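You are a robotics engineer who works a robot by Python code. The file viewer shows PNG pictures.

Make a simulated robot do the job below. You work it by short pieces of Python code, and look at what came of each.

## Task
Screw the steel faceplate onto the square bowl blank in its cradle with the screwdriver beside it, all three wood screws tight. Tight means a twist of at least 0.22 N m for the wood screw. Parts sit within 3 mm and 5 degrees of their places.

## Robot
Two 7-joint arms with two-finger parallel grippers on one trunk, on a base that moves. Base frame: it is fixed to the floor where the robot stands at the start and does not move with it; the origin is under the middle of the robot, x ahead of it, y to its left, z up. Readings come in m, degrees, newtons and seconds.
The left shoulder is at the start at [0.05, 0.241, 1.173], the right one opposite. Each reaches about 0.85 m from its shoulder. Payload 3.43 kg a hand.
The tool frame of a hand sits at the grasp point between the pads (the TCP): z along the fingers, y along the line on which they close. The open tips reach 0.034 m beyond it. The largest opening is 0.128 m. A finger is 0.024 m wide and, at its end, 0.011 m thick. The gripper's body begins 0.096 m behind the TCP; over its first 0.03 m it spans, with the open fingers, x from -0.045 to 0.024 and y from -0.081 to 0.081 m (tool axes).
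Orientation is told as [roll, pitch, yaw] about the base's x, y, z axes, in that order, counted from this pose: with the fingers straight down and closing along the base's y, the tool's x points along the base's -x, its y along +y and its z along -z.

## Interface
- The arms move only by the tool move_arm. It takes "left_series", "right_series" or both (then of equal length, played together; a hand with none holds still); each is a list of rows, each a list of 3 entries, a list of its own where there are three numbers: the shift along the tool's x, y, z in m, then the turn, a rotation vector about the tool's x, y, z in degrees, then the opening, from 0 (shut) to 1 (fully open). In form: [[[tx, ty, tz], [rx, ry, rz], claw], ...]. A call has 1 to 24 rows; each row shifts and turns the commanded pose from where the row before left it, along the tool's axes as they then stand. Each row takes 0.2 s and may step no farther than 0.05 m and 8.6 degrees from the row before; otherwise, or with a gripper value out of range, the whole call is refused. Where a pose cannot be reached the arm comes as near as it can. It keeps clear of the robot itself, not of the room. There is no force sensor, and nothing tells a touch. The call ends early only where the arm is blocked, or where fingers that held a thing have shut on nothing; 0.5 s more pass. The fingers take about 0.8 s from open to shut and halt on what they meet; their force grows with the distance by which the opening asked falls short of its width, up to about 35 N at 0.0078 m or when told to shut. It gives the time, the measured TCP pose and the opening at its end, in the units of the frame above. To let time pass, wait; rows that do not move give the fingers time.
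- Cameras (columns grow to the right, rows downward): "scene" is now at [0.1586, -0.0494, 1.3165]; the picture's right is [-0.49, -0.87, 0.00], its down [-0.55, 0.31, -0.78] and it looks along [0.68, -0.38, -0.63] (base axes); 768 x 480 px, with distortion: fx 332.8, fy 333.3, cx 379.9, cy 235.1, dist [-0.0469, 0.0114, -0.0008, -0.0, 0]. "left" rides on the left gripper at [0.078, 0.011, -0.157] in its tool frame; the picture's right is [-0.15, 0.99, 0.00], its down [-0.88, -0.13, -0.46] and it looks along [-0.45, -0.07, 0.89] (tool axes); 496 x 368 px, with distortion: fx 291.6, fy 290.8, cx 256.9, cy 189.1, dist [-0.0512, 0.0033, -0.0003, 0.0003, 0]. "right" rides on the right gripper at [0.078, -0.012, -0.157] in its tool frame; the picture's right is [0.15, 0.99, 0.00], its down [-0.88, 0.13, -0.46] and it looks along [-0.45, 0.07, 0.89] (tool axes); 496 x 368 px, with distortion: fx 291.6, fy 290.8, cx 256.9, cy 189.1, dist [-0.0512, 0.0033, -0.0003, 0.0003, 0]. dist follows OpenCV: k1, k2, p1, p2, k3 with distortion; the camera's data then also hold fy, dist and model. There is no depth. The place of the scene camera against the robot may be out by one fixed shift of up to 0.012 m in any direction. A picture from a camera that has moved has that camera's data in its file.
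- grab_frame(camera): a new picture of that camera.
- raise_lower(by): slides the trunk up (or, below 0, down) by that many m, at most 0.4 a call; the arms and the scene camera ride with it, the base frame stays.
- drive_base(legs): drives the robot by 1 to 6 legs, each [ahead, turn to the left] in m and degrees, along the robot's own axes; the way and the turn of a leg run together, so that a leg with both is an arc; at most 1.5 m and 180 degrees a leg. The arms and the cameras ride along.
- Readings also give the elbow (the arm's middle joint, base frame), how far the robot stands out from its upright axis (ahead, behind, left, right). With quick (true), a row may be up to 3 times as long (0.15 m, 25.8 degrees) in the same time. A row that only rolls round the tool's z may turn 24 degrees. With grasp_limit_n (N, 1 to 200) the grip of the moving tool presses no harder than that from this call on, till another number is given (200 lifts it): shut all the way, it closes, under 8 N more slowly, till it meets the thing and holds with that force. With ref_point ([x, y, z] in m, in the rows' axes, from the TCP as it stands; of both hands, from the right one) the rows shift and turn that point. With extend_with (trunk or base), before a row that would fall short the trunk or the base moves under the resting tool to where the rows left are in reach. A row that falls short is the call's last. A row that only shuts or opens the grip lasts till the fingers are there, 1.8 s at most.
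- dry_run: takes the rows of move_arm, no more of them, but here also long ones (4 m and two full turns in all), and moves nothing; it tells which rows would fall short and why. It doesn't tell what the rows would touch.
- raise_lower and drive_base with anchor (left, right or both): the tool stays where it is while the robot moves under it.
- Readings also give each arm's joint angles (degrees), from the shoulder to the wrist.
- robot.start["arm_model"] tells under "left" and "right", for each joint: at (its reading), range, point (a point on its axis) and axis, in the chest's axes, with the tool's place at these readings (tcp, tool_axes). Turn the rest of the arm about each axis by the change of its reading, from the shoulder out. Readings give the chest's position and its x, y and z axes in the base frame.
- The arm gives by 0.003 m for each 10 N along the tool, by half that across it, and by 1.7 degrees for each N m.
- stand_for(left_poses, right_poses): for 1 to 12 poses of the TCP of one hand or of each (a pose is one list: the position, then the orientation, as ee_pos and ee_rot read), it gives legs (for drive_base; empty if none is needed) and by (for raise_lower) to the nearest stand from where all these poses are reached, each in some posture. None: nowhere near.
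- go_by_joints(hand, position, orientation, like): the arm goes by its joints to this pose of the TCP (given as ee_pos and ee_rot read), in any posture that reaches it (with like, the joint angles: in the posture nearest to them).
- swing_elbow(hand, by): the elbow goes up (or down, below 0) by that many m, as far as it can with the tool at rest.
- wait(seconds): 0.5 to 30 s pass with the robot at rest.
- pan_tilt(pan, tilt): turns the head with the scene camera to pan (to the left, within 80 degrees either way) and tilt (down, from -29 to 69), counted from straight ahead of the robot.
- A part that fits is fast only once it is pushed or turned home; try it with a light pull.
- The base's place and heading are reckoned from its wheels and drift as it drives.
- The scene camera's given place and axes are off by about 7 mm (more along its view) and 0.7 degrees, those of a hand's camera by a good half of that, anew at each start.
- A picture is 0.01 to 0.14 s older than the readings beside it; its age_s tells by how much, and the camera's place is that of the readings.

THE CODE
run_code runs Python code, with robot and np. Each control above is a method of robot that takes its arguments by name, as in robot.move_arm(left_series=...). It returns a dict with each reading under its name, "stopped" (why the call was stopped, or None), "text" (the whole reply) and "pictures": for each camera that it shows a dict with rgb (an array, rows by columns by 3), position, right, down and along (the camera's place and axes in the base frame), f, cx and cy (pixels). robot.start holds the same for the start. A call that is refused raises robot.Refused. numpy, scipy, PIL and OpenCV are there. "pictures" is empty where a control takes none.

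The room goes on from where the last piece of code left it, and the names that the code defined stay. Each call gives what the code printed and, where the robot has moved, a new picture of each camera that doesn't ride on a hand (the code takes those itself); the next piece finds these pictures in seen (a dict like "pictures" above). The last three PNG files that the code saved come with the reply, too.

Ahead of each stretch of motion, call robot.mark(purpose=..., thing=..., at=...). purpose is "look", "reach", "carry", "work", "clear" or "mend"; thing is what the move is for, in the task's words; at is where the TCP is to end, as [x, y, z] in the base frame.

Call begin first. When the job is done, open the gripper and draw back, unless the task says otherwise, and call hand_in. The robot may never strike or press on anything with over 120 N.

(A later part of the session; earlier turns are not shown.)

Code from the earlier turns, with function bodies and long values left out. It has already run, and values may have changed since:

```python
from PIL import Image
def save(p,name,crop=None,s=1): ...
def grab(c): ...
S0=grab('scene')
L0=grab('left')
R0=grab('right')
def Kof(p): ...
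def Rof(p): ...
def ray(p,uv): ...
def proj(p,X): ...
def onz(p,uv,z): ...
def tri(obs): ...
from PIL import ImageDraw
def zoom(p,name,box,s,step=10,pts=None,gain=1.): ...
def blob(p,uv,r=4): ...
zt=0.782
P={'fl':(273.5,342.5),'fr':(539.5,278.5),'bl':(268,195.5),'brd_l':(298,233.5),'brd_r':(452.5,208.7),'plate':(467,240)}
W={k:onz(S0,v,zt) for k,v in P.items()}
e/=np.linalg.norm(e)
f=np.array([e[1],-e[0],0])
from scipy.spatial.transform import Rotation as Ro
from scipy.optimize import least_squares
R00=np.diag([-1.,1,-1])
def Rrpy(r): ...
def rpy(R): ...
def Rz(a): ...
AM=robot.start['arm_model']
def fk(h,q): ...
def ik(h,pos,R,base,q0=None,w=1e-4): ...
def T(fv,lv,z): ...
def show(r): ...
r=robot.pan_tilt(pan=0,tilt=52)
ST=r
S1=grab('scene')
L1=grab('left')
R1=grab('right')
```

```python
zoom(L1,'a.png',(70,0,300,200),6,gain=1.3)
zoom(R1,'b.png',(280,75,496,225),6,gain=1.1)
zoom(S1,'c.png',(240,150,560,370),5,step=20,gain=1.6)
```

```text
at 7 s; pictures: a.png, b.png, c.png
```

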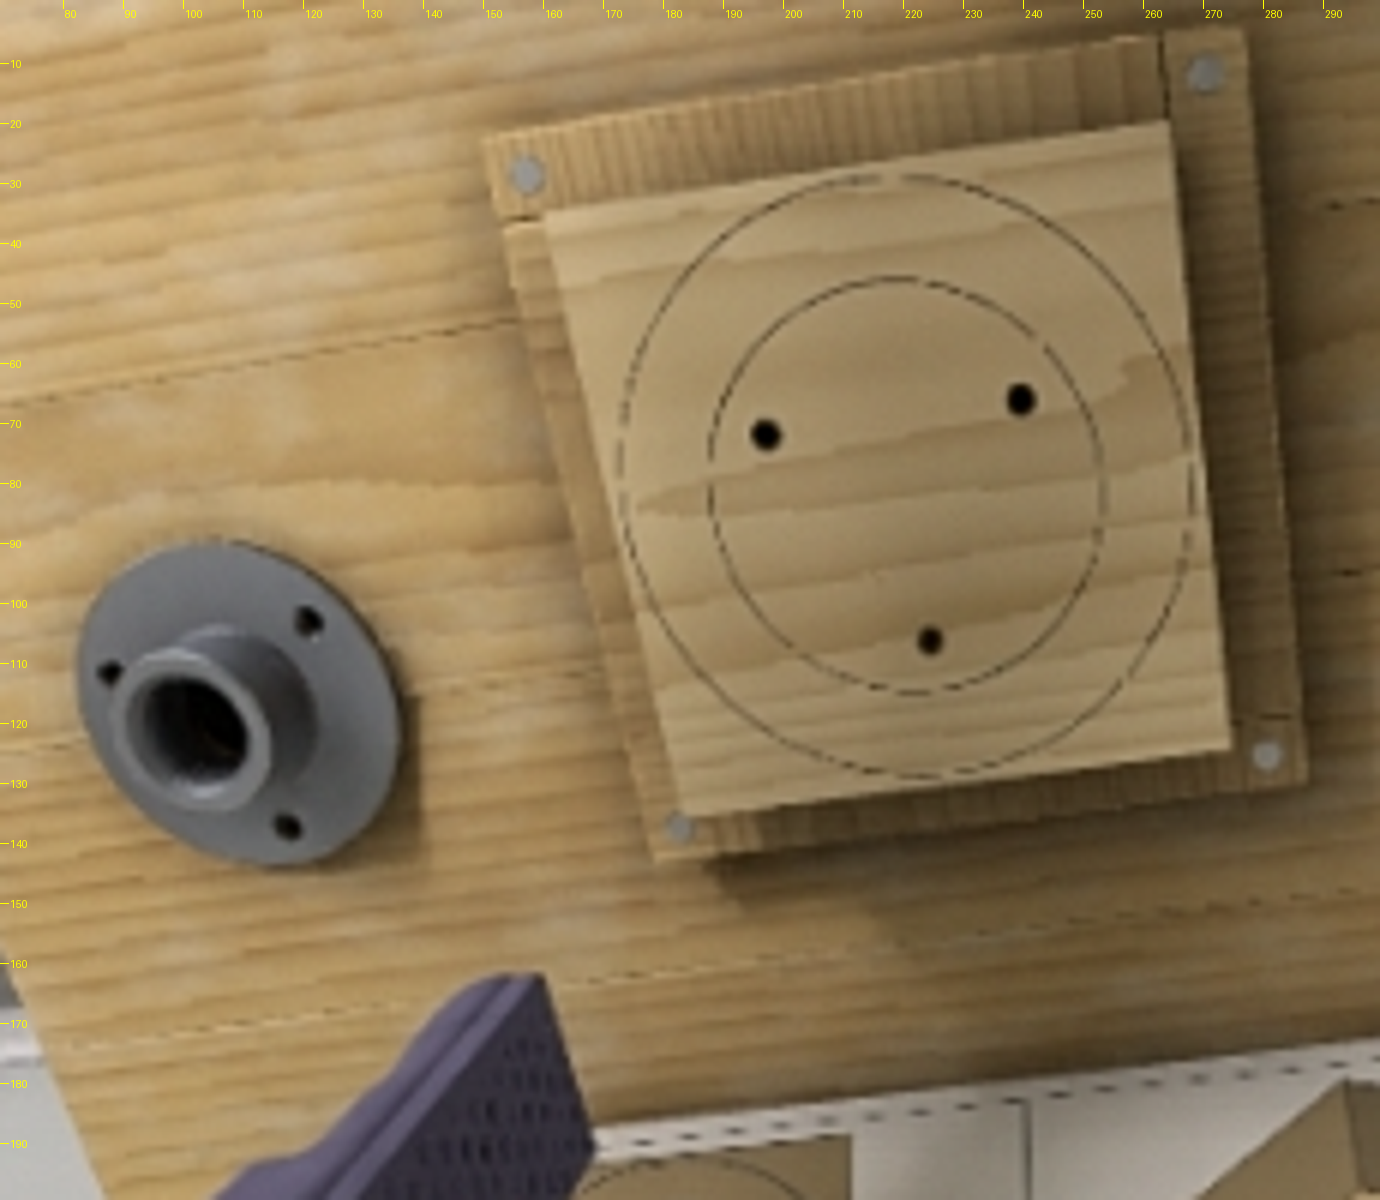

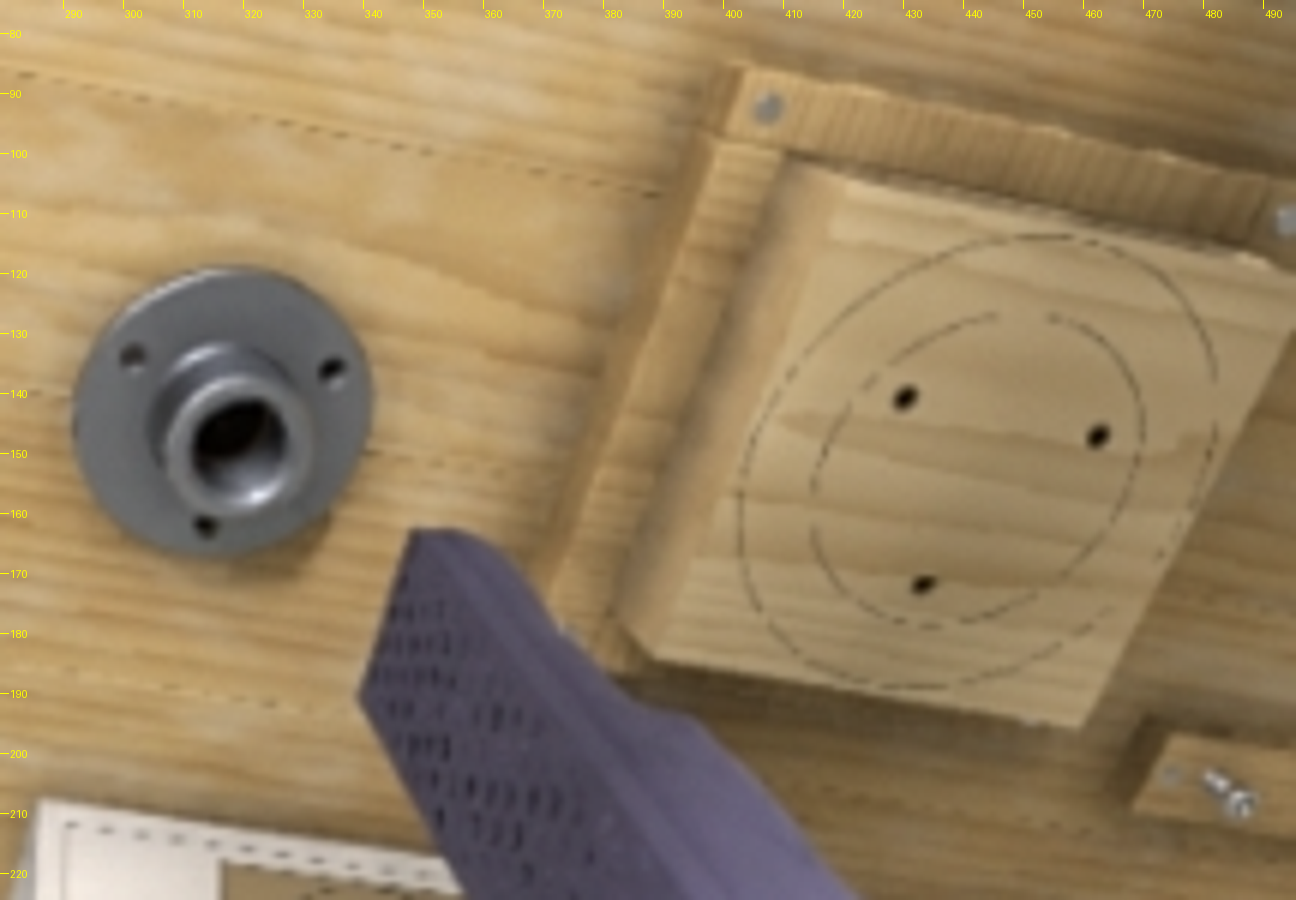

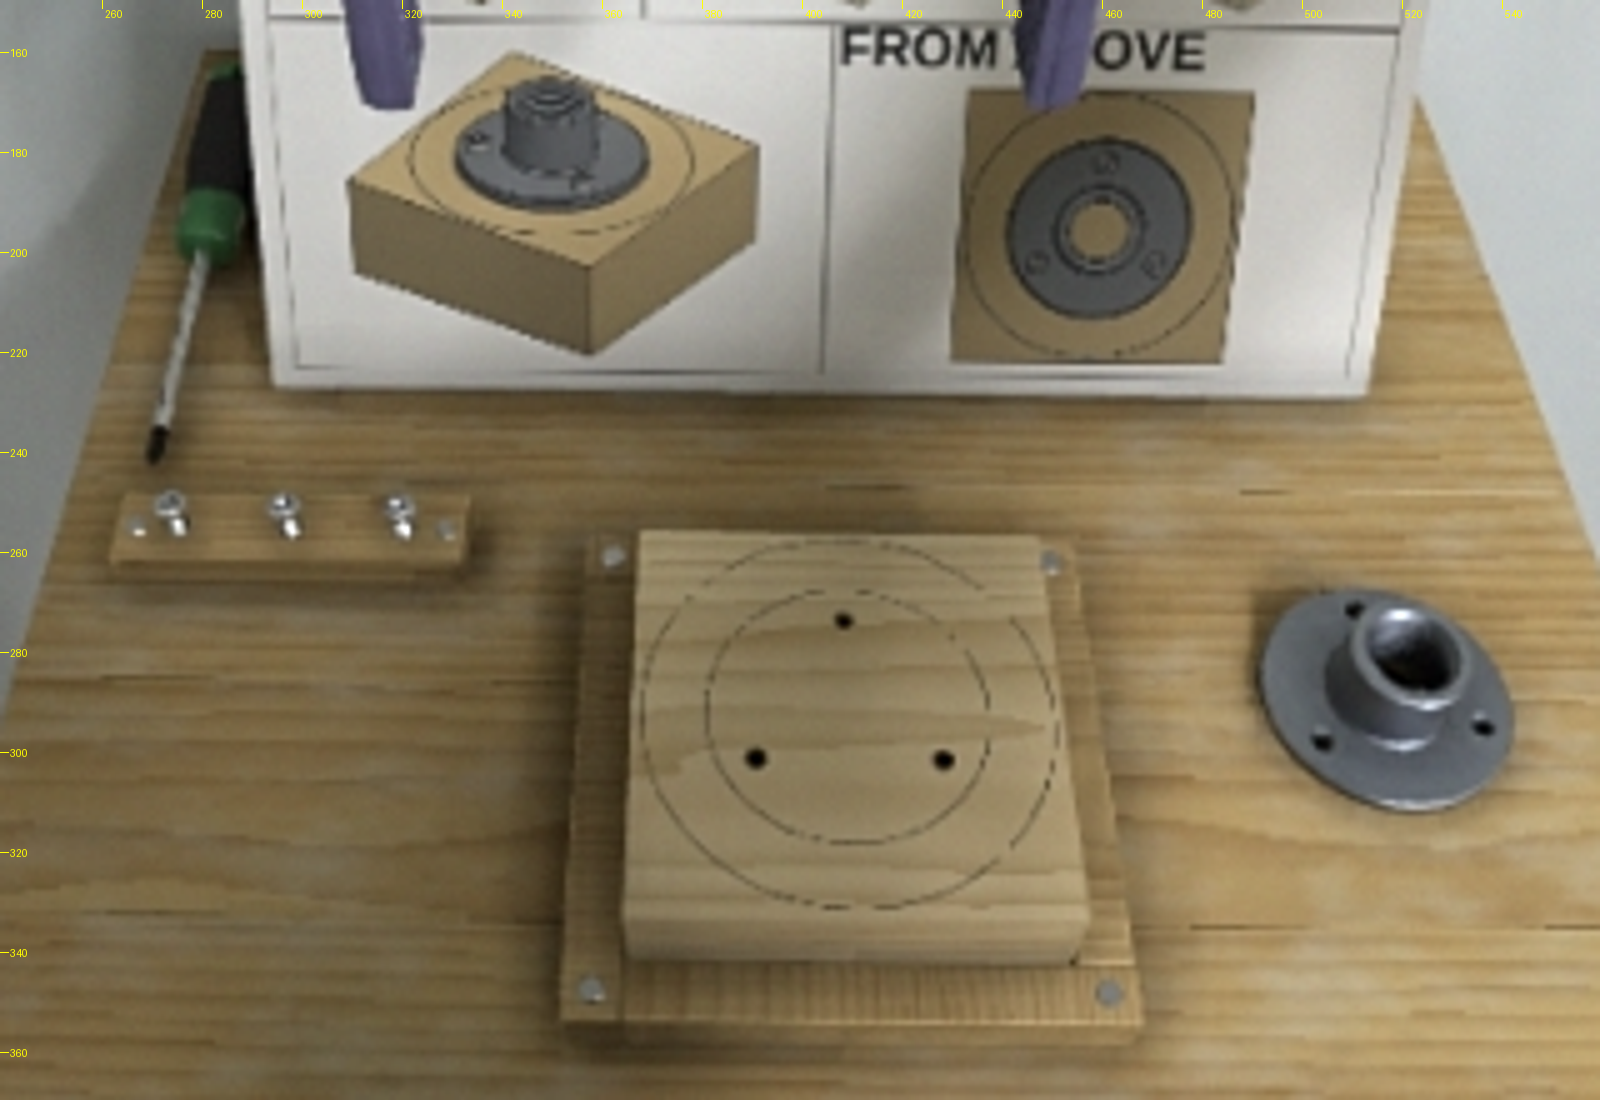

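```python
zoom(L1,'a.png',(305,100,415,185),12,gain=1.4)
zoom(L1,'b1.png',(130,150,185,205),12,gain=1.6,step=5)
zoom(R1,'b2.png',(130,122,185,177),12,gain=1.3,step=5)
zoom(R1,'b3.png',(325,150,380,205),12,gain=1.3,step=5)
zoom(L0,'b4.png',(335,122,390,177),12,gain=1.6,step=5)
def tile(names,out,cols=2):
    ims=[Image.open(n) for n in names];w=max(i.width for i in ims);h=max(i.height for i in ims)
    o=Image.new('RGB',(w*cols,h*((len(ims)+cols-1)//cols)))
    for k,i in enumerate(ims): o.paste(i,((k%cols)*w,(k//cols)*h))
    import os
    for n in names: os.remove(n)
    o.save(out)
tile(['b1.png','b4.png','b2.png','b3.png'],'b.png')
zoom(S1,'c.png',(250,150,345,275),9,gain=2)
```

```text
at 7 s; pictures: a.png, b.png, c.png
```

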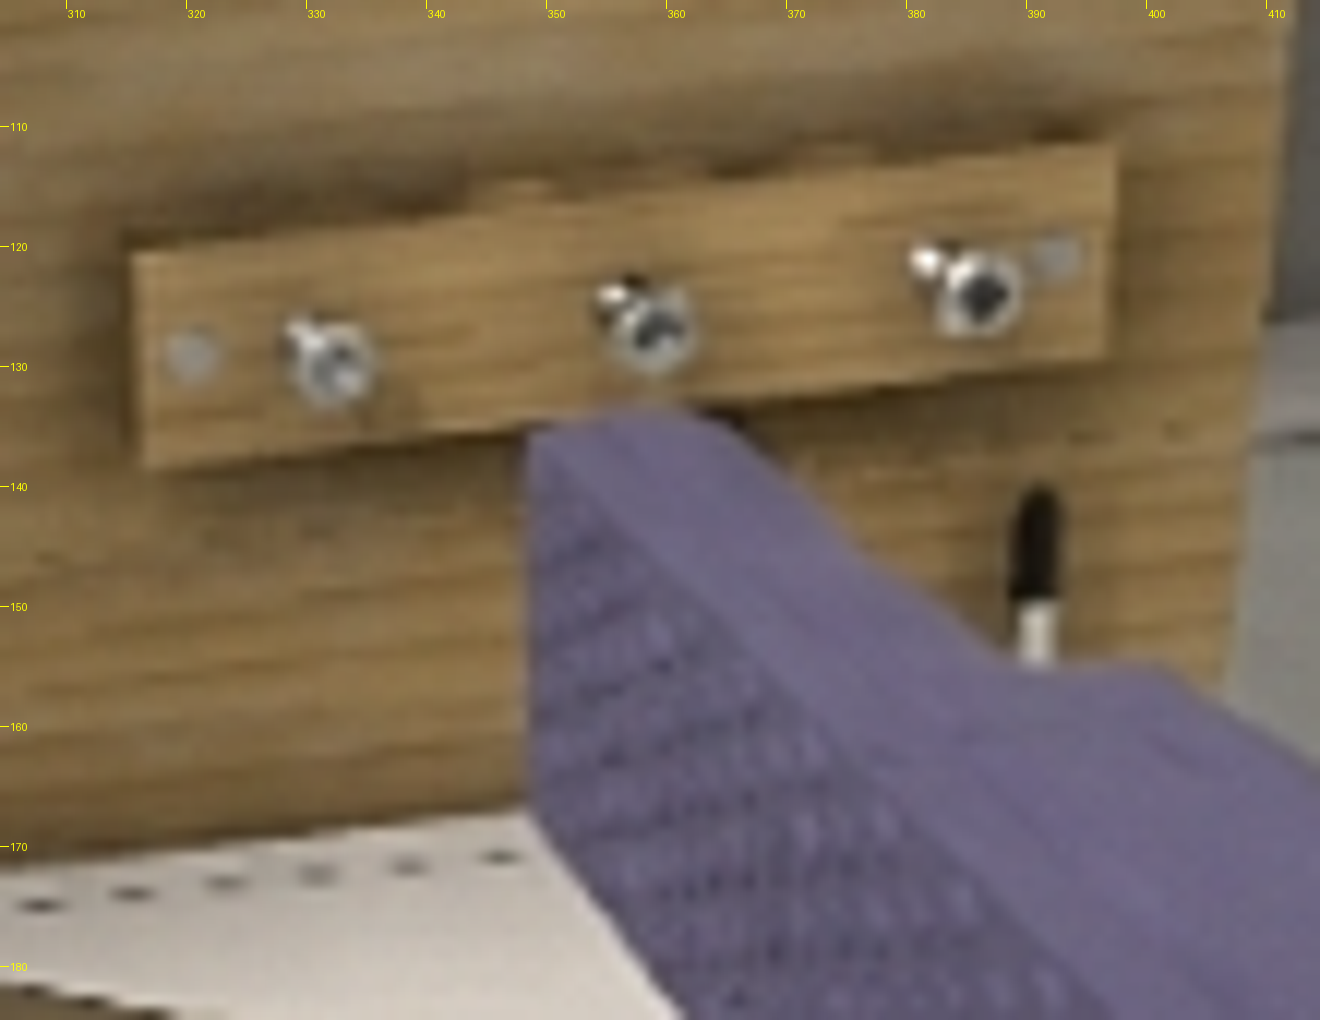

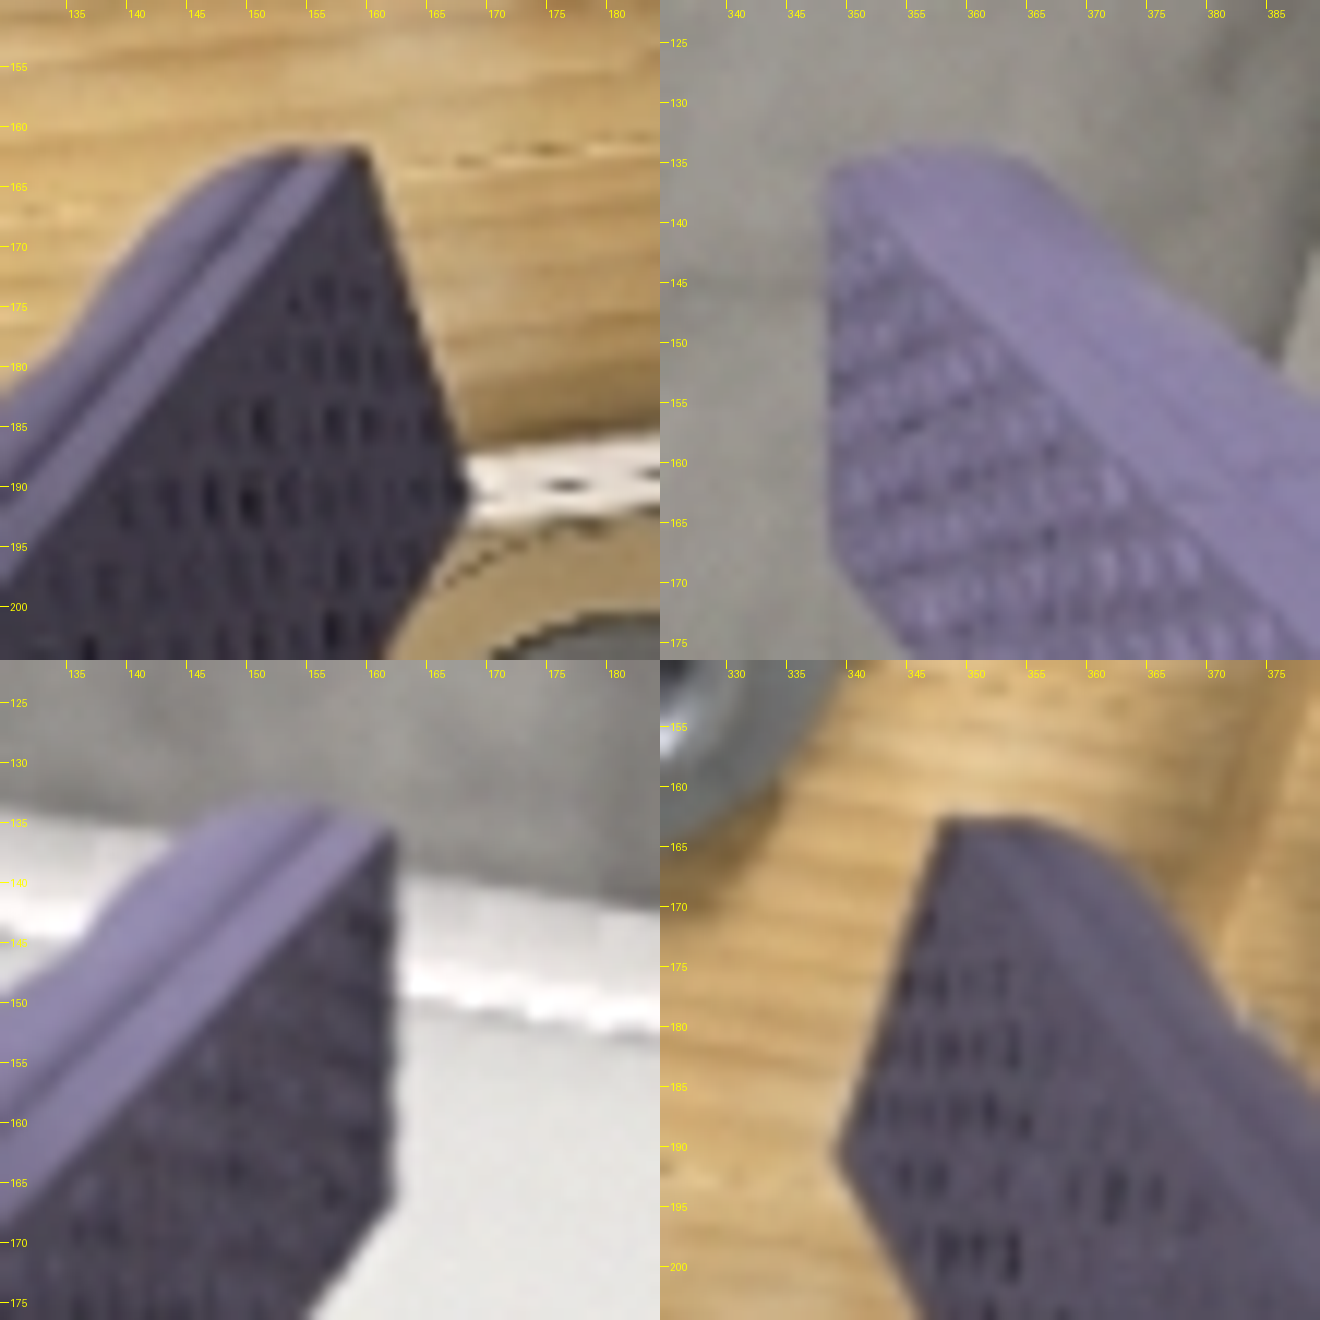

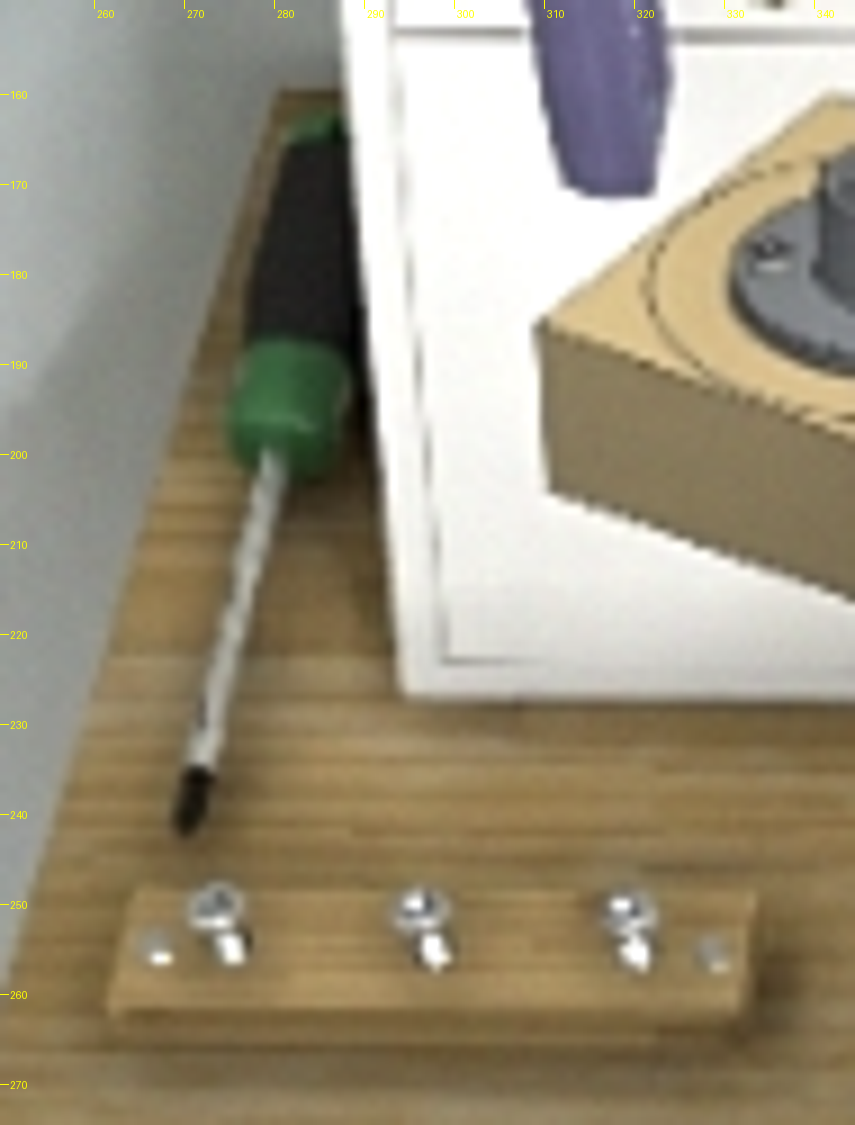

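```python
WO=np.array([0.2303,-0.2218,0]);WR=Rz(-13.05)
def toW(p): return WR.T@(np.array(p,float)-WO)
def toB(p): return WR@np.array(p,float)+WO
def pose(r,h): return toW(r[h+'_ee_pos']),WR.T@Rrpy(r[h+'_ee_rot'])
def ortho(R):
    u,_,v=np.linalg.svd(R);return u@v
PIC={};OBS={}
def snap(c,name,n=3):
    rs=[robot.grab_frame(camera=c) for _ in range(n)]
    p=dict(rs[-1]['pictures'][c]);p['rgb']=np.mean([np.asarray(r['pictures'][c]['rgb']).astype(float) for r in rs],0)
    p['cam']=c;p['t0']=toW(p['position']);p['R0']=WR.T@ortho(Rof(p));p['st']=ST;p['name']=name
    PIC[name]=p;OBS[name]={};apply(p);return p
CAL={c:np.zeros(6) for c in('scene','left','right')}
def apply(p,dp=None):
    d=CAL[p['cam']];t=p['t0']+p['R0']@d[:3];R=p['R0']@Ro.from_rotvec(d[3:]).as_matrix()
    if dp is not None: t=t+dp[:3];R=Ro.from_rotvec(dp[3:]).as_matrix()@R
    p['position']=t;p['right'],p['down'],p['along']=R.T
    return p
print(robot.grab_frame(camera='left').keys())
S1=snap('scene','S1');L1=snap('left','L1');R1=snap('right','R1')
for p in(L1,R1):
    t,R=pose(ST,p['cam']);print(t,R.T@(p['t0']-t),'\n',R.T@p['R0'])
for p,h in((L0,'left'),(R0,'right')):
    R=np.array(AM[h]['tool_axes']).T;print(R.T@Rof(p))
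```

```text
dict_keys(['stopped', 'text', 'taken', 'pictures'])
[ 0.4407 -0.0071  1.0965] [ 0.0783  0.0126 -0.1569] 
 [[-0.1492 -0.8795 -0.452 ]
 [ 0.9888 -0.1327 -0.0682]
 [ 0.     -0.4571  0.8894]]
[ 0.3728 -0.3465  1.1127] [ 0.0777 -0.0114 -0.157 ] 
 [[ 0.1468 -0.8808 -0.4502]
 [ 0.9892  0.1308  0.0668]
 [ 0.0001 -0.4551  0.8904]]
[[-0.1486 -0.8803 -0.4504]
 [ 0.9889 -0.1323 -0.0675]
 [-0.0002 -0.4555  0.8902]]
[[ 0.146  -0.8806 -0.4507]
 [ 0.9893  0.1304  0.066 ]
 [ 0.0006 -0.4555  0.8902]]
at 7 s; pictures: none, as the robot has not moved
```

```python
MT={'left':np.array([0.078,0.0115,-0.157]),'right':np.array([0.078,-0.0118,-0.157])}
MR={'left':ortho(np.array([[-0.1486,-0.8803,-0.4504],[0.9889,-0.1323,-0.0675],[0,-0.4555,0.8902]])),
    'right':ortho(np.array([[0.1464,-0.8806,-0.4505],[0.9893,0.1305,0.0664],[0.0003,-0.4554,0.8902]]))}
def toolof(p):
    R=p['R0']@MR[p['cam']].T;return p['t0']-R@MT[p['cam']],R
def intool(p):
    c=p['cam'];q=dict(p);q['t0']=MT[c];q['R0']=MR[c];return apply(q)
def pj(p,X):
    c=(np.atleast_2d(X)-p['position'])@Rof(p);x=c[:,0]/c[:,2];y=c[:,1]/c[:,2];k=p['dist'];r2=x*x+y*y
    s=1+k[0]*r2+k[1]*r2*r2
    return np.stack([p['f']*(x*s+2*k[2]*x*y+k[3]*(r2+2*x*x))+p['cx'],p['fy']*(y*s+k[2]*(r2+2*y*y)+2*k[3]*x*y)+p['cy']],1)
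FING={'left':[((1,-1),.128,(160,161.6)),((-1,-1),.128,(168.8,190.8)),((1,1),.128,(348.3,135.5)),((-1,1),.128,(348.5,167.5))],
      'right':[((1,-1),.128,(162.6,135.6)),((-1,-1),.128,(162.4,166.8)),((1,1),.128,(347.8,162.4)),((-1,1),.128,(338.8,190.7))]}
for c,p in(('left',L1),('right',R1)):
    for (sx,sy),o,uv in FING[c]: print(c,pj(intool(p),np.array([sx*.012,sy*o/2,.034]))[0]-uv)
OBS['L1']={'hL':blob(L1,(239.5,66),5),'hR':blob(L1,(197,72),5),'hF':blob(L1,(224.5,106.3),5),'nNR':(157.2,28.5),'nNL':(270.3,11.7),'nFL':(280.6,125.3),'nFR':(182.7,137.3),
 'cNR':(160,35),'cNL':(264.2,19.4),'cFL':(274.6,124),'cFR':(183.7,135.6),'pL':(121,103),'pR':(87.6,111.5),'pF':(117.4,137.3),'hub':(101.2,120.9),
 'mR':(320.6,129.2),'mL':(392.5,120.9),'s3':(332.2,129.9),'s2':(358.9,127.1),'s1':(386.1,124),'tip':(391.2,139.7),'blk':(390.8,149.5)}
OBS['R1']={'hL':blob(R1,(462.5,147)),'hR':blob(R1,(430.5,141)),'hF':blob(R1,(433.4,172)),'nNR':(407.5,92.5),'cNR':(420.3,104.7),'cFL':(459.5,195.6),'cFR':(388.5,184),
 'pL':(334.7,136),'pR':(301.6,133.8),'pF':(313.7,162.3),'hub':(318.8,148.6),'mR':(474.6,203.5),'s3':(486,208.3),'bR':(285.8,207.6)}
OBS['S1']={'hL':blob(S1,(390.7,301.2)),'hR':blob(S1,(428.2,301.5)),'hF':blob(S1,(408.2,273.7)),'nNR':(461.3,348.2),'nNL':(357.9,347.4),'nFL':(362,260.7),'nFR':(449.7,261.7),
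 'cFL':(367.3,255.6),'cFR':(447,256.7),'cNL':(364,332.5),'cNR':(457.2,333.2),'pL':(504,297.5),'pR':(536.2,294.5),'pF':(510.3,271.2),'hub':(521.7,280.8),
 'mR':(328.7,255.3),'mL':(266.8,254.9),'s3':(319.3,250.7),'s2':(296.2,250.3),'s1':(273.5,250.1),'tip':(270,242.3),'blk':(271.8,234.8),'bR':(512.7,228.5)}
PT={};DP={};SIG={}
LEVEL=[['hL','hR','hF','cNR','cNL','cFL','cFR'],['nNR','nNL','nFL','nFR'],['pL','pR','pF'],['mR','mL'],['s1','s2','s3']]
def BA(verbose=True,sp=0.0004,sr=0.0008):
    global FT
    pics=[n for n in OBS if OBS[n]]
    names=sorted({k for n in pics for k in OBS[n] if sum(k in OBS[m] for m in pics)>1});ix={k:i for i,k in enumerate(names)}
    X0=np.array([PT[k] if k in PT else tri([(PIC[n],OBS[n][k]) for n in pics if k in OBS[n]])[0] for k in names])
    cams=list(CAL);x0=np.r_[np.concatenate([CAL[c] for c in cams]),.012,.034,np.zeros(6*len(pics)),X0.ravel()]
    def res(x,out=None):
        rr=[]
        for i,c in enumerate(cams):
            CAL[c]=x[6*i:6*i+6].copy();s=(0.008,0.009) if c=='scene' else(0.003,0.005);rr+=[CAL[c][:3]/s[0],CAL[c][3:]/s[1]]
        rr.append([(x[18]-.012)/.0007,(x[19]-.034)/.0005]);X=x[20+6*len(pics):].reshape(-1,3)
        for i,n in enumerate(pics):
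            dp=x[20+6*i:26+6*i];p=apply(PIC[n],dp);rr+=[dp[:3]/sp,dp[3:]/sr];DP[n]=dp.copy()
            ks=[k for k in OBS[n] if k in ix];e_=pj(p,X[[ix[k] for k in ks]])-np.array([OBS[n][k] for k in ks])
            sg=np.array([.15 if k in('hL','hR','hF') else .25 if k[0] in'nm' else .5 for k in ks]);rr.append((e_/sg[:,None]).ravel())
            if out is not None: out[n]=(round(float(np.sqrt((e_**2).mean())),2),{k:np.round(v,1).tolist() for k,v in zip(ks,e_) if abs(v).max()>.7},np.round(dp*1e3,1))
        for c,p in(('left',L1),('right',R1)):
            q=intool(p);e_=np.array([pj(q,np.array([sx*x[18],sy*o/2,x[19]]))[0]-uv for (sx,sy),o,uv in FING[c]]);rr.append(e_.ravel()/.4)
            if out is not None: out[c]=np.round(e_.ravel(),1)
        for g in LEVEL:
            z=X[[ix[k] for k in g if k in ix],2]
            if len(z): rr.append((z-z.mean())/.0002)
        return np.concatenate(rr)
    s=least_squares(res,x0,x_scale=1e-3,loss='soft_l1',f_scale=2);o={};res(s.x,o);FT=s.x[18:20]
    for k in names: PT[k]=s.x[20+6*len(pics):].reshape(-1,3)[ix[k]].copy()
    for n in PIC:
        if n not in pics: apply(PIC[n])
    if verbose:
        for k,v in o.items(): print(k,v)
        print(CAL,FT)
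        for k in names: print(k,PT[k],end='; ')
        print()
BA()
```

```text
left [5.0963 0.8059]
left [5.5759 1.2761]
left [-0.2735  0.8121]
left [-0.121   1.0305]
right [3.9533 1.0004]
right [3.8332 1.9915]
right [ 1.6927 -0.0998]
right [1.4328 1.3015]
S1 (0.13, {}, array([ 0. ,  0. , -0. , -0. , -0. , -0.1]))
L1 (0.13, {}, array([ 0. , -0. , -0. ,  0.1,  0.1, -0. ]))
R1 (0.17, {}, array([-0. , -0. ,  0. , -0. , -0. ,  0.1]))
left [-0.1  0.   0.2  0.1 -0.   0.  -0.  -0.2]
right [ 0.1  0.   0.  -0.1 -0.  -0.1 -0.1  0.2]
{'scene': array([-0.0009, -0.0037,  0.0039,  0.0011,  0.0091,  0.0064]), 'left': array([ 0.0012,  0.0009,  0.0061,  0.003 ,  0.0035, -0.0041]), 'right': array([ 0.0014, -0.    ,  0.0024, -0.0029,  0.0025, -0.0034])} [0.0114 0.0338]
bR [ 0.5629 -0.2606  0.8028]; blk [0.5484 0.1972 0.807 ]; cFL [0.4711 0.0162 0.8478]; cFR [ 0.4685 -0.1132  0.8478]; cNL [0.3417 0.0191 0.8478]; cNR [ 0.3394 -0.1107  0.8478]; hF [ 0.4368 -0.048   0.8478]; hL [ 0.3898 -0.0192  0.8478]; hR [ 0.3885 -0.0747  0.8479]; hub [ 0.4338 -0.2348  0.8268]; mL [0.5001 0.1956 0.8112]; mR [0.4981 0.0858 0.8112]; nFL [0.482  0.0259 0.8174]; nFR [ 0.4787 -0.1243  0.8174]; nNL [0.3319 0.0289 0.8174]; nNR [ 0.3288 -0.1207  0.8174]; pF [ 0.4663 -0.2312  0.8044]; pL [ 0.4159 -0.2077  0.8044]; pR [ 0.4202 -0.2631  0.8044]; s1 [0.4997 0.1802 0.8252]; s2 [0.4989 0.1402 0.8252]; s3 [0.4979 0.1002 0.8252]; tip [0.5329 0.1982 0.8042];
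at 7 s; pictures: none, as the robot has not moved
```

```python
from scipy.spatial.transform import Slerp
CMD={'left':list(toolof(L1))+[1.0],'right':list(toolof(R1))+[1.0]}
def mark(purpose,thing,at): robot.mark(purpose=purpose,thing=thing,at=[float(x) for x in toB(at)])
def seg(a,b,n=None,v=0.04,w=8.0):
    d=np.linalg.norm(b[0]-a[0]);rv=Ro.from_matrix(a[1].T@b[1]).as_rotvec()
    if n is None: n=max(1,int(np.ceil(d/v-1e-9)),int(np.ceil(np.degrees(np.linalg.norm(rv))/w-1e-9)))
    return [[a[0]+(b[0]-a[0])*k/n,a[1]@Ro.from_rotvec(rv*k/n).as_matrix(),a[2]+(b[2]-a[2])*k/n] for k in range(1,n+1)]
def path(h,*wps):
    a=CMD[h];out=[]
    for w in wps:
        b=[np.array(w.get('p',a[0]),float),w.get('R',a[1]),w['o']/0.128 if 'o' in w else a[2]]
        out+=seg(a,b,w.get('n'),w.get('v',.04),w.get('w',8.));a=b
    return out
def rows(h,ps):
    a=CMD[h];o=[]
    for b in ps:
        o.append([(a[1].T@(b[0]-a[0])).tolist(),np.degrees(Ro.from_matrix(a[1].T@b[1]).as_rotvec()).tolist(),float(np.clip(b[2],0,1))]);a=b
    return o
def dry(left=None,right=None):
    kw={h+'_series':rows(h,ps) for h,ps in(('left',left),('right',right)) if ps}
    print(robot.dry_run(**kw)['text'])
def rep(r,hs):
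    for h in hs:
        t,R=pose(r,h);print(h,'t=%.1f'%r['clock'],t,np.round(rpy(R),1),'err mm',np.round((t-CMD[h][0])*1e3,1),'open',r[h+'_opening'],'q',r[h+'_joint angles'],'chest z',r['chest position'][2])
    if r['stopped']: print('STOPPED',r['stopped'])
def go(left=None,right=None,quiet=False,**kw):
    global ST
    d={h:list(ps) for h,ps in(('left',left),('right',right)) if ps};n=max(len(v) for v in d.values())
    for h in d: d[h]+=[d[h][-1]]*(n-len(d[h]))
    for i in range(0,n,24):
        r=robot.move_arm(**{h+'_series':rows(h,d[h][i:i+24]) for h in d},**kw);ST=r
        for h in d: CMD[h]=list(d[h][i:i+24][-1])
        if r['stopped']: break
    if not quiet or r['stopped']: rep(r,d)
    return r
B0=[0,0,0,1.172]
pre=np.array([0.434,-0.234,0.93]);Rg=Rrpy([0,0,4.6])
qn,err=ik('right',pre,Rg,B0,[80,45,-100,105,85,-70,80]);print(qn,err)
q0=np.array(ST['right_joint angles'])
qn,err=ik('right',pre,Rg,B0,[60,55,-80,105,-85,70,-110]);print(qn,err)
for s in np.linspace(0,1,6):
    a,b,pts=fk('right',q0+(qn-q0)*s);print(a+[0,0,1.172],np.round(rpy(b)),pts[3]+[0,0,1.172])
dry(right=path('right',dict(p=pre,R=Rg,n=1),dict(p=[.434,-.234,.841],n=1),dict(p=[.434,-.234,.92],n=1),dict(p=[.405,-.047,.92],n=1),dict(p=[.405,-.047,.891],n=1)))
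```

```text
[ 94.  52. -96. 110.  91. -87.  53.] 0.0
[  81.   52.  -80.  110.  -94.   95. -128.] 0.0
[ 0.3716 -0.3459  1.1131] [ 0.  0. -0.] [ 0.1085 -0.4914  1.3465]
[ 0.3542 -0.418   1.0753] [  6.  -1. -15.] [ 0.0589 -0.5317  1.2815]
[ 0.3527 -0.4208  1.0109] [ 13.   3. -20.] [ 0.0574 -0.5502  1.2022]
[ 0.374  -0.3674  0.9564] [ 16.   6. -16.] [ 0.1031 -0.5454  1.1391]
[ 0.4029 -0.2922  0.9302] [12.  5. -6.] [ 0.178  -0.5186  1.1163]
[ 0.431  -0.2331  0.9297] [-0.  0.  5.] [ 0.2544 -0.4733  1.1431]
right hand would fall short: row 4, 5 (row 4: joint 1, 2 at its end (1 is at the shoulder); short by 0.1 m and 0.0 degrees; no clear posture reaches the last pose from here; it does with the base 0.1 m ahead and 0.0 to the left; it does with the tool turned by [-15.0, 2.0, 0.0] degrees about the base axes; with extend_with the robot looks for a place from which the rows are in reach)
at 7 s; pictures: scene
```

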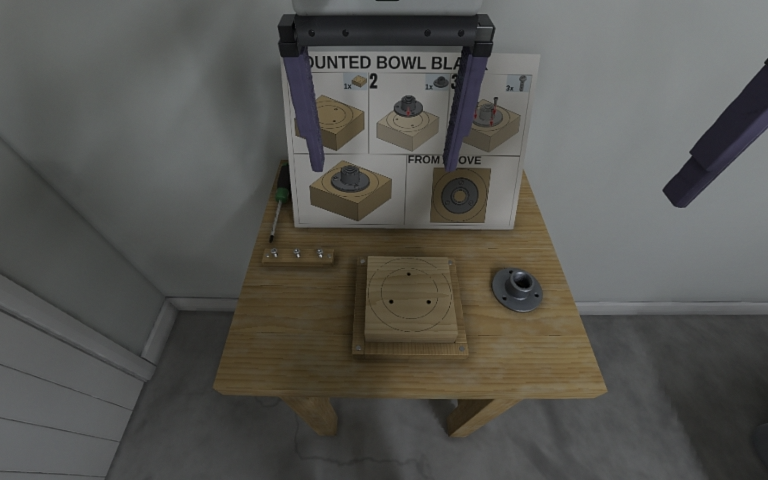

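```python
def gbj(h,p,R,like):
    global ST
    r=robot.go_by_joints(hand=h,position=toB(p).tolist(),orientation=rpy(WR@R).tolist(),like=[float(x) for x in like]);ST=r
    CMD[h][0]=np.array(p,float);CMD[h][1]=R;rep(r,[h]);return r
mark('reach','steel faceplate',[.434,-.234,.842])
gbj('right',np.array([0.434,-0.234,0.92]),Rg,[95,52,-96,110,-89,87,-127])
R2=snap('right','R2');t,R=toolof(R2);print(t,rpy(R))
zoom(R2,'a.png',(0,0,496,280),3,step=20,pts=pj(R2,np.array(list(PT.values()))))
```

```text
right t=11.0 [ 0.4332 -0.2335  0.9194] [-0.1  0.1  4.6] err mm [-0.8  0.5 -0.6] open 0.1278 q [91.3, 52.2, -94.6, 109.7, -90.5, 86.5, -127.2] chest z 1.1716
[ 0.4352 -0.2327  0.92  ] [-0.0839  0.0513  4.6293]
at 11 s; pictures: scene, a.png
```

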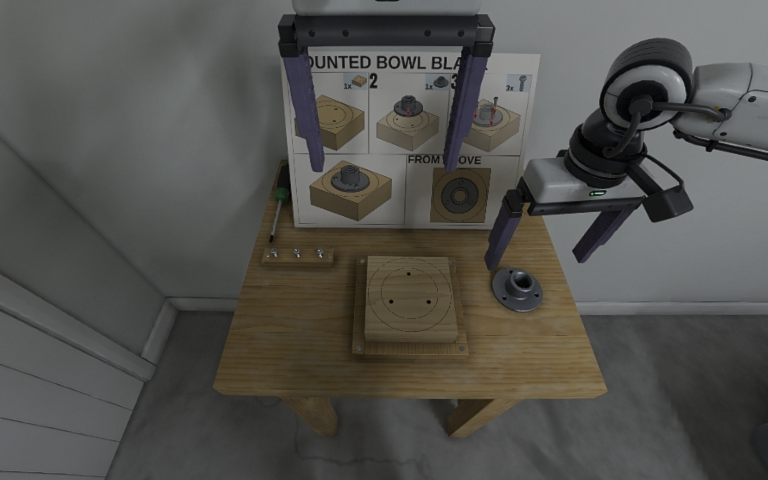

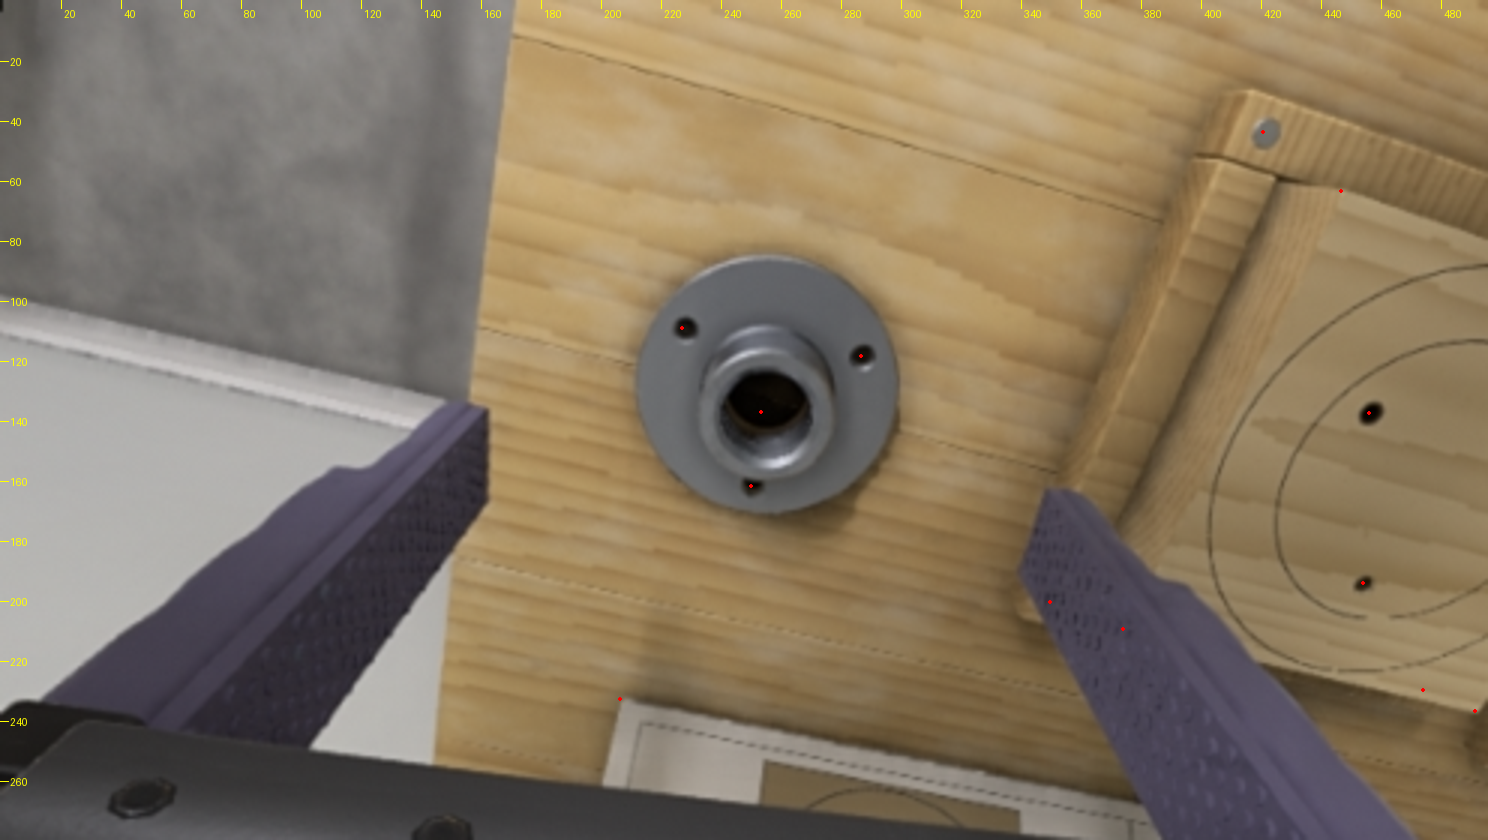

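```python
from scipy.ndimage import map_coordinates, gaussian_filter
def samp(p,uv,order=3):
    a=np.asarray(p['rgb'],float);return np.stack([map_coordinates(a[...,c],[uv[:,1],uv[:,0]],order=order,mode='nearest') for c in range(3)],1)
def rect(p,c,half,res=0.0001,name=None,gain=1.2,circ=(),grid=0.01):
    n=int(round(2*half/res));g=(np.arange(n)-(n-1)/2)*res
    X=np.stack([c[0]-np.repeat(g,n),c[1]-np.tile(g,n),np.full(n*n,c[2])],1)
    a=samp(p,pj(p,X)).reshape(n,n,3)
    if name:
        im=Image.fromarray(np.clip(a*gain,0,255).astype(np.uint8));d=ImageDraw.Draw(im)
        for (x,y),r in circ:
            u=(c[1]-y)/res+(n-1)/2;v=(c[0]-x)/res+(n-1)/2;d.ellipse([u-r/res,v-r/res,u+r/res,v+r/res],outline=(255,0,0))
        im.save(name)
    return a
def disc(p,X,r,kind='dark'):
    # centroid of a round mark, in the rectified plane; gives the pixel
    X=np.array(X,float)
    for it in range(3):
        res=r/12;a=rect(p,X,r*2,res);n=a.shape[0];g=(np.arange(n)-(n-1)/2)*res;gx,gy=np.meshgrid(g,g,indexing='ij');rr=np.hypot(gx,gy)
        v=a.mean(2) if kind=='dark' else a[...,0]-a[...,2]
        bg=np.median(v[(rr>1.5*r)&(rr<2*r)]);lo=np.percentile(v[rr<1.5*r],8);m=np.clip(((bg-v)/(bg-lo)-.3)/.4,0,1)*(rr<1.8*r)
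        X[:2]-=np.array([(gx*m).sum(),(gy*m).sum()])/m.sum()
    return pj(p,X)[0]
def addobs(p,keys):
    for k in keys: OBS[p['name']][k]=disc(p,PT[k],0.003 if k[0]=='h' else 0.004,'dark' if k[0]=='h' else 'grey')
def edgepts(p,c,r,angs,span=0.003,feat=lambda a:a[:,0]-a[:,2],sign=1):
    s=np.linspace(-span,span,61);an=np.radians(np.array(angs,float));dirs=np.stack([np.cos(an),np.sin(an),0*an],1)
    X=np.array(c)+dirs[:,None,:]*(r+s)[None,:,None];v=feat(samp(p,pj(p,X.reshape(-1,3)))).reshape(len(an),-1)
    g=sign*np.gradient(v,axis=1);w=np.clip(g-0.6*g.max(1,keepdims=True),0,None)+1e-12
    return np.array(c)+dirs*(r+(w*s).sum(1)/w.sum(1))[:,None]
def fitc(P,c,r,fix=False):
    s=least_squares(lambda x:(np.hypot(P[:,0]-x[0],P[:,1]-x[1])-(r if fix else x[2]))*1e3,[c[0],c[1],r],loss='cauchy',f_scale=.2);return s.x,np.median(abs(s.fun))
addobs(R2,['hR','hF','nNR']);OBS['R2']['bR']=(206.5,232.3)
del OBS['R2']['bR']
BA(sp=0.0007)
for p in(R2,R1,L1,S1):
    c=[.434,-.234,.804];print(p['name'],fitc(edgepts(p,c,.0425,range(0,360,6)),c,.0425))
rect(R2,[.434,-.234,.804],.05,name='a.png',gain=1.5,circ=[(np.array([.434,-.234])+.032*np.array([np.cos(a),np.sin(a)]),.0036) for a in np.radians([4.6,124.6,244.6])]+[((.434,-.234),.0425)])
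rect(R2,[.434,-.234,.827],.03,name='b.png',gain=1.5,circ=[((.434,-.234),.018)])
```

```text
S1 (0.13, {}, array([ 0. ,  0. , -0. , -0. , -0. , -0.1]))
L1 (0.13, {}, array([ 0. ,  0.2, -0. ,  0.2,  0.1, -0. ]))
R1 (0.17, {'cNR': [0.7, -0.0]}, array([-0.1,  0.2, -0.1,  0. ,  0.1, -0.1]))
R2 (0.07, {}, array([ 0. , -0.4,  0.1, -0. , -0.2,  0.2]))
left [-0.1  0.1  0.2  0.1 -0.   0.  -0.1 -0.2]
right [ 0.1  0.   0.  -0.1 -0.  -0.1 -0.1  0.2]
{'scene': array([-0.0009, -0.0033,  0.004 ,  0.002 ,  0.0086,  0.0069]), 'left': array([ 0.001 ,  0.0008,  0.006 ,  0.0029,  0.0042, -0.0038]), 'right': array([ 0.0012, -0.0002,  0.0024, -0.0041,  0.0035, -0.0035])} [0.0114 0.0338]
bR [ 0.5631 -0.2602  0.8029]; blk [0.5482 0.1974 0.8076]; cFL [0.4711 0.0166 0.848 ]; cFR [ 0.4686 -0.1127  0.848 ]; cNL [0.3417 0.0195 0.848 ]; cNR [ 0.3394 -0.1103  0.8479]; hF [ 0.4368 -0.0476  0.8479]; hL [ 0.3898 -0.0188  0.848 ]; hR [ 0.3885 -0.0742  0.8481]; hub [ 0.4339 -0.2343  0.8267]; mL [0.5    0.1958 0.8118]; mR [0.498  0.0861 0.8118]; nFL [0.482  0.0263 0.8178]; nFR [ 0.4786 -0.1238  0.8178]; nNL [0.3319 0.0293 0.8178]; nNR [ 0.3288 -0.1201  0.8178]; pF [ 0.4664 -0.2308  0.8044]; pL [ 0.4159 -0.2072  0.8044]; pR [ 0.4202 -0.2626  0.8044]; s1 [0.4996 0.1804 0.8257]; s2 [0.4988 0.1404 0.8257]; s3 [0.4977 0.1004 0.8257]; tip [0.5327 0.1984 0.8049]; 
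R2 (array([ 0.4343, -0.2334,  0.0417]), np.float64(0.14123697691513504))
R1 (array([ 0.434 , -0.2339,  0.0418]), np.float64(0.21152480703326426))
L1 (array([ 0.4347, -0.233 ,  0.0419]), np.float64(0.14295006782748948))
S1 (array([ 0.4329, -0.233 ,  0.0423]), np.float64(0.21161239227415057))
at 11 s; pictures: a.png, b.png
```

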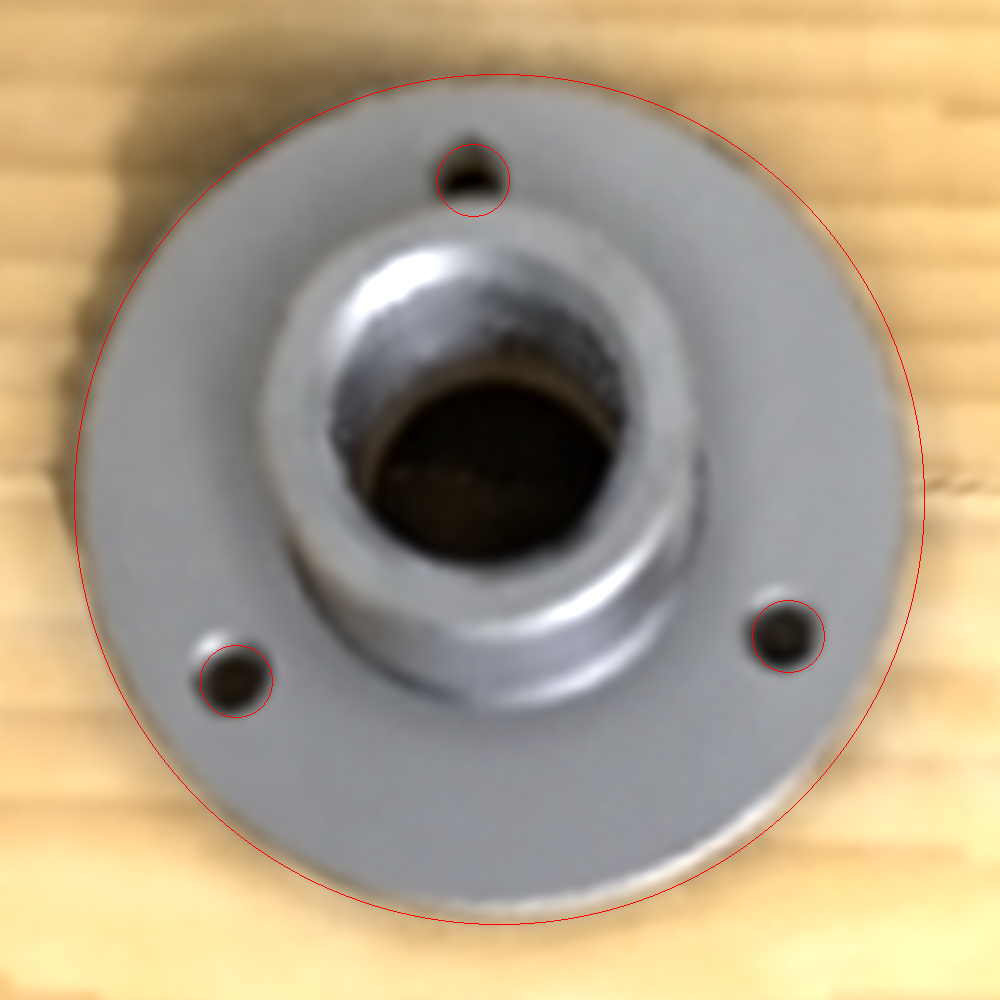

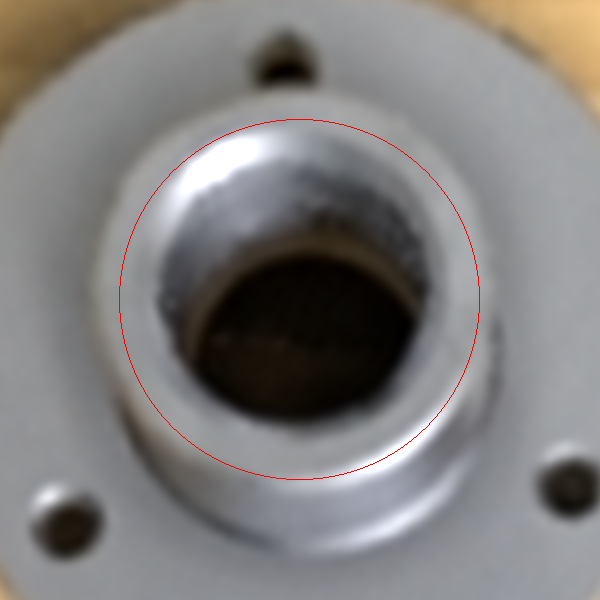

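```python
r=go(right=path('right',dict(p=[.4334,-.2341,.856],o=.06,n=3),dict(p=[.4334,-.2341,.842],o=.054,n=2),dict(o=0,n=1)))
R3=snap('right','R3');t,R=toolof(R3);print(t,rpy(R))
zoom(R3,'a.png',(150,80,360,260),5)
```

```text
right t=13.6 [ 0.4335 -0.2328  0.8414] [-0.2  0.1  4.6] err mm [ 0.1  1.3 -0.6] open 0.0397 q [82.7, 50.7, -98.2, 106.9, -98.6, 78.4, -127.2] chest z 1.1716
[ 0.4349 -0.2334  0.8413] [-0.1391  0.1104  4.6031]
at 14 s; pictures: scene, a.png
```

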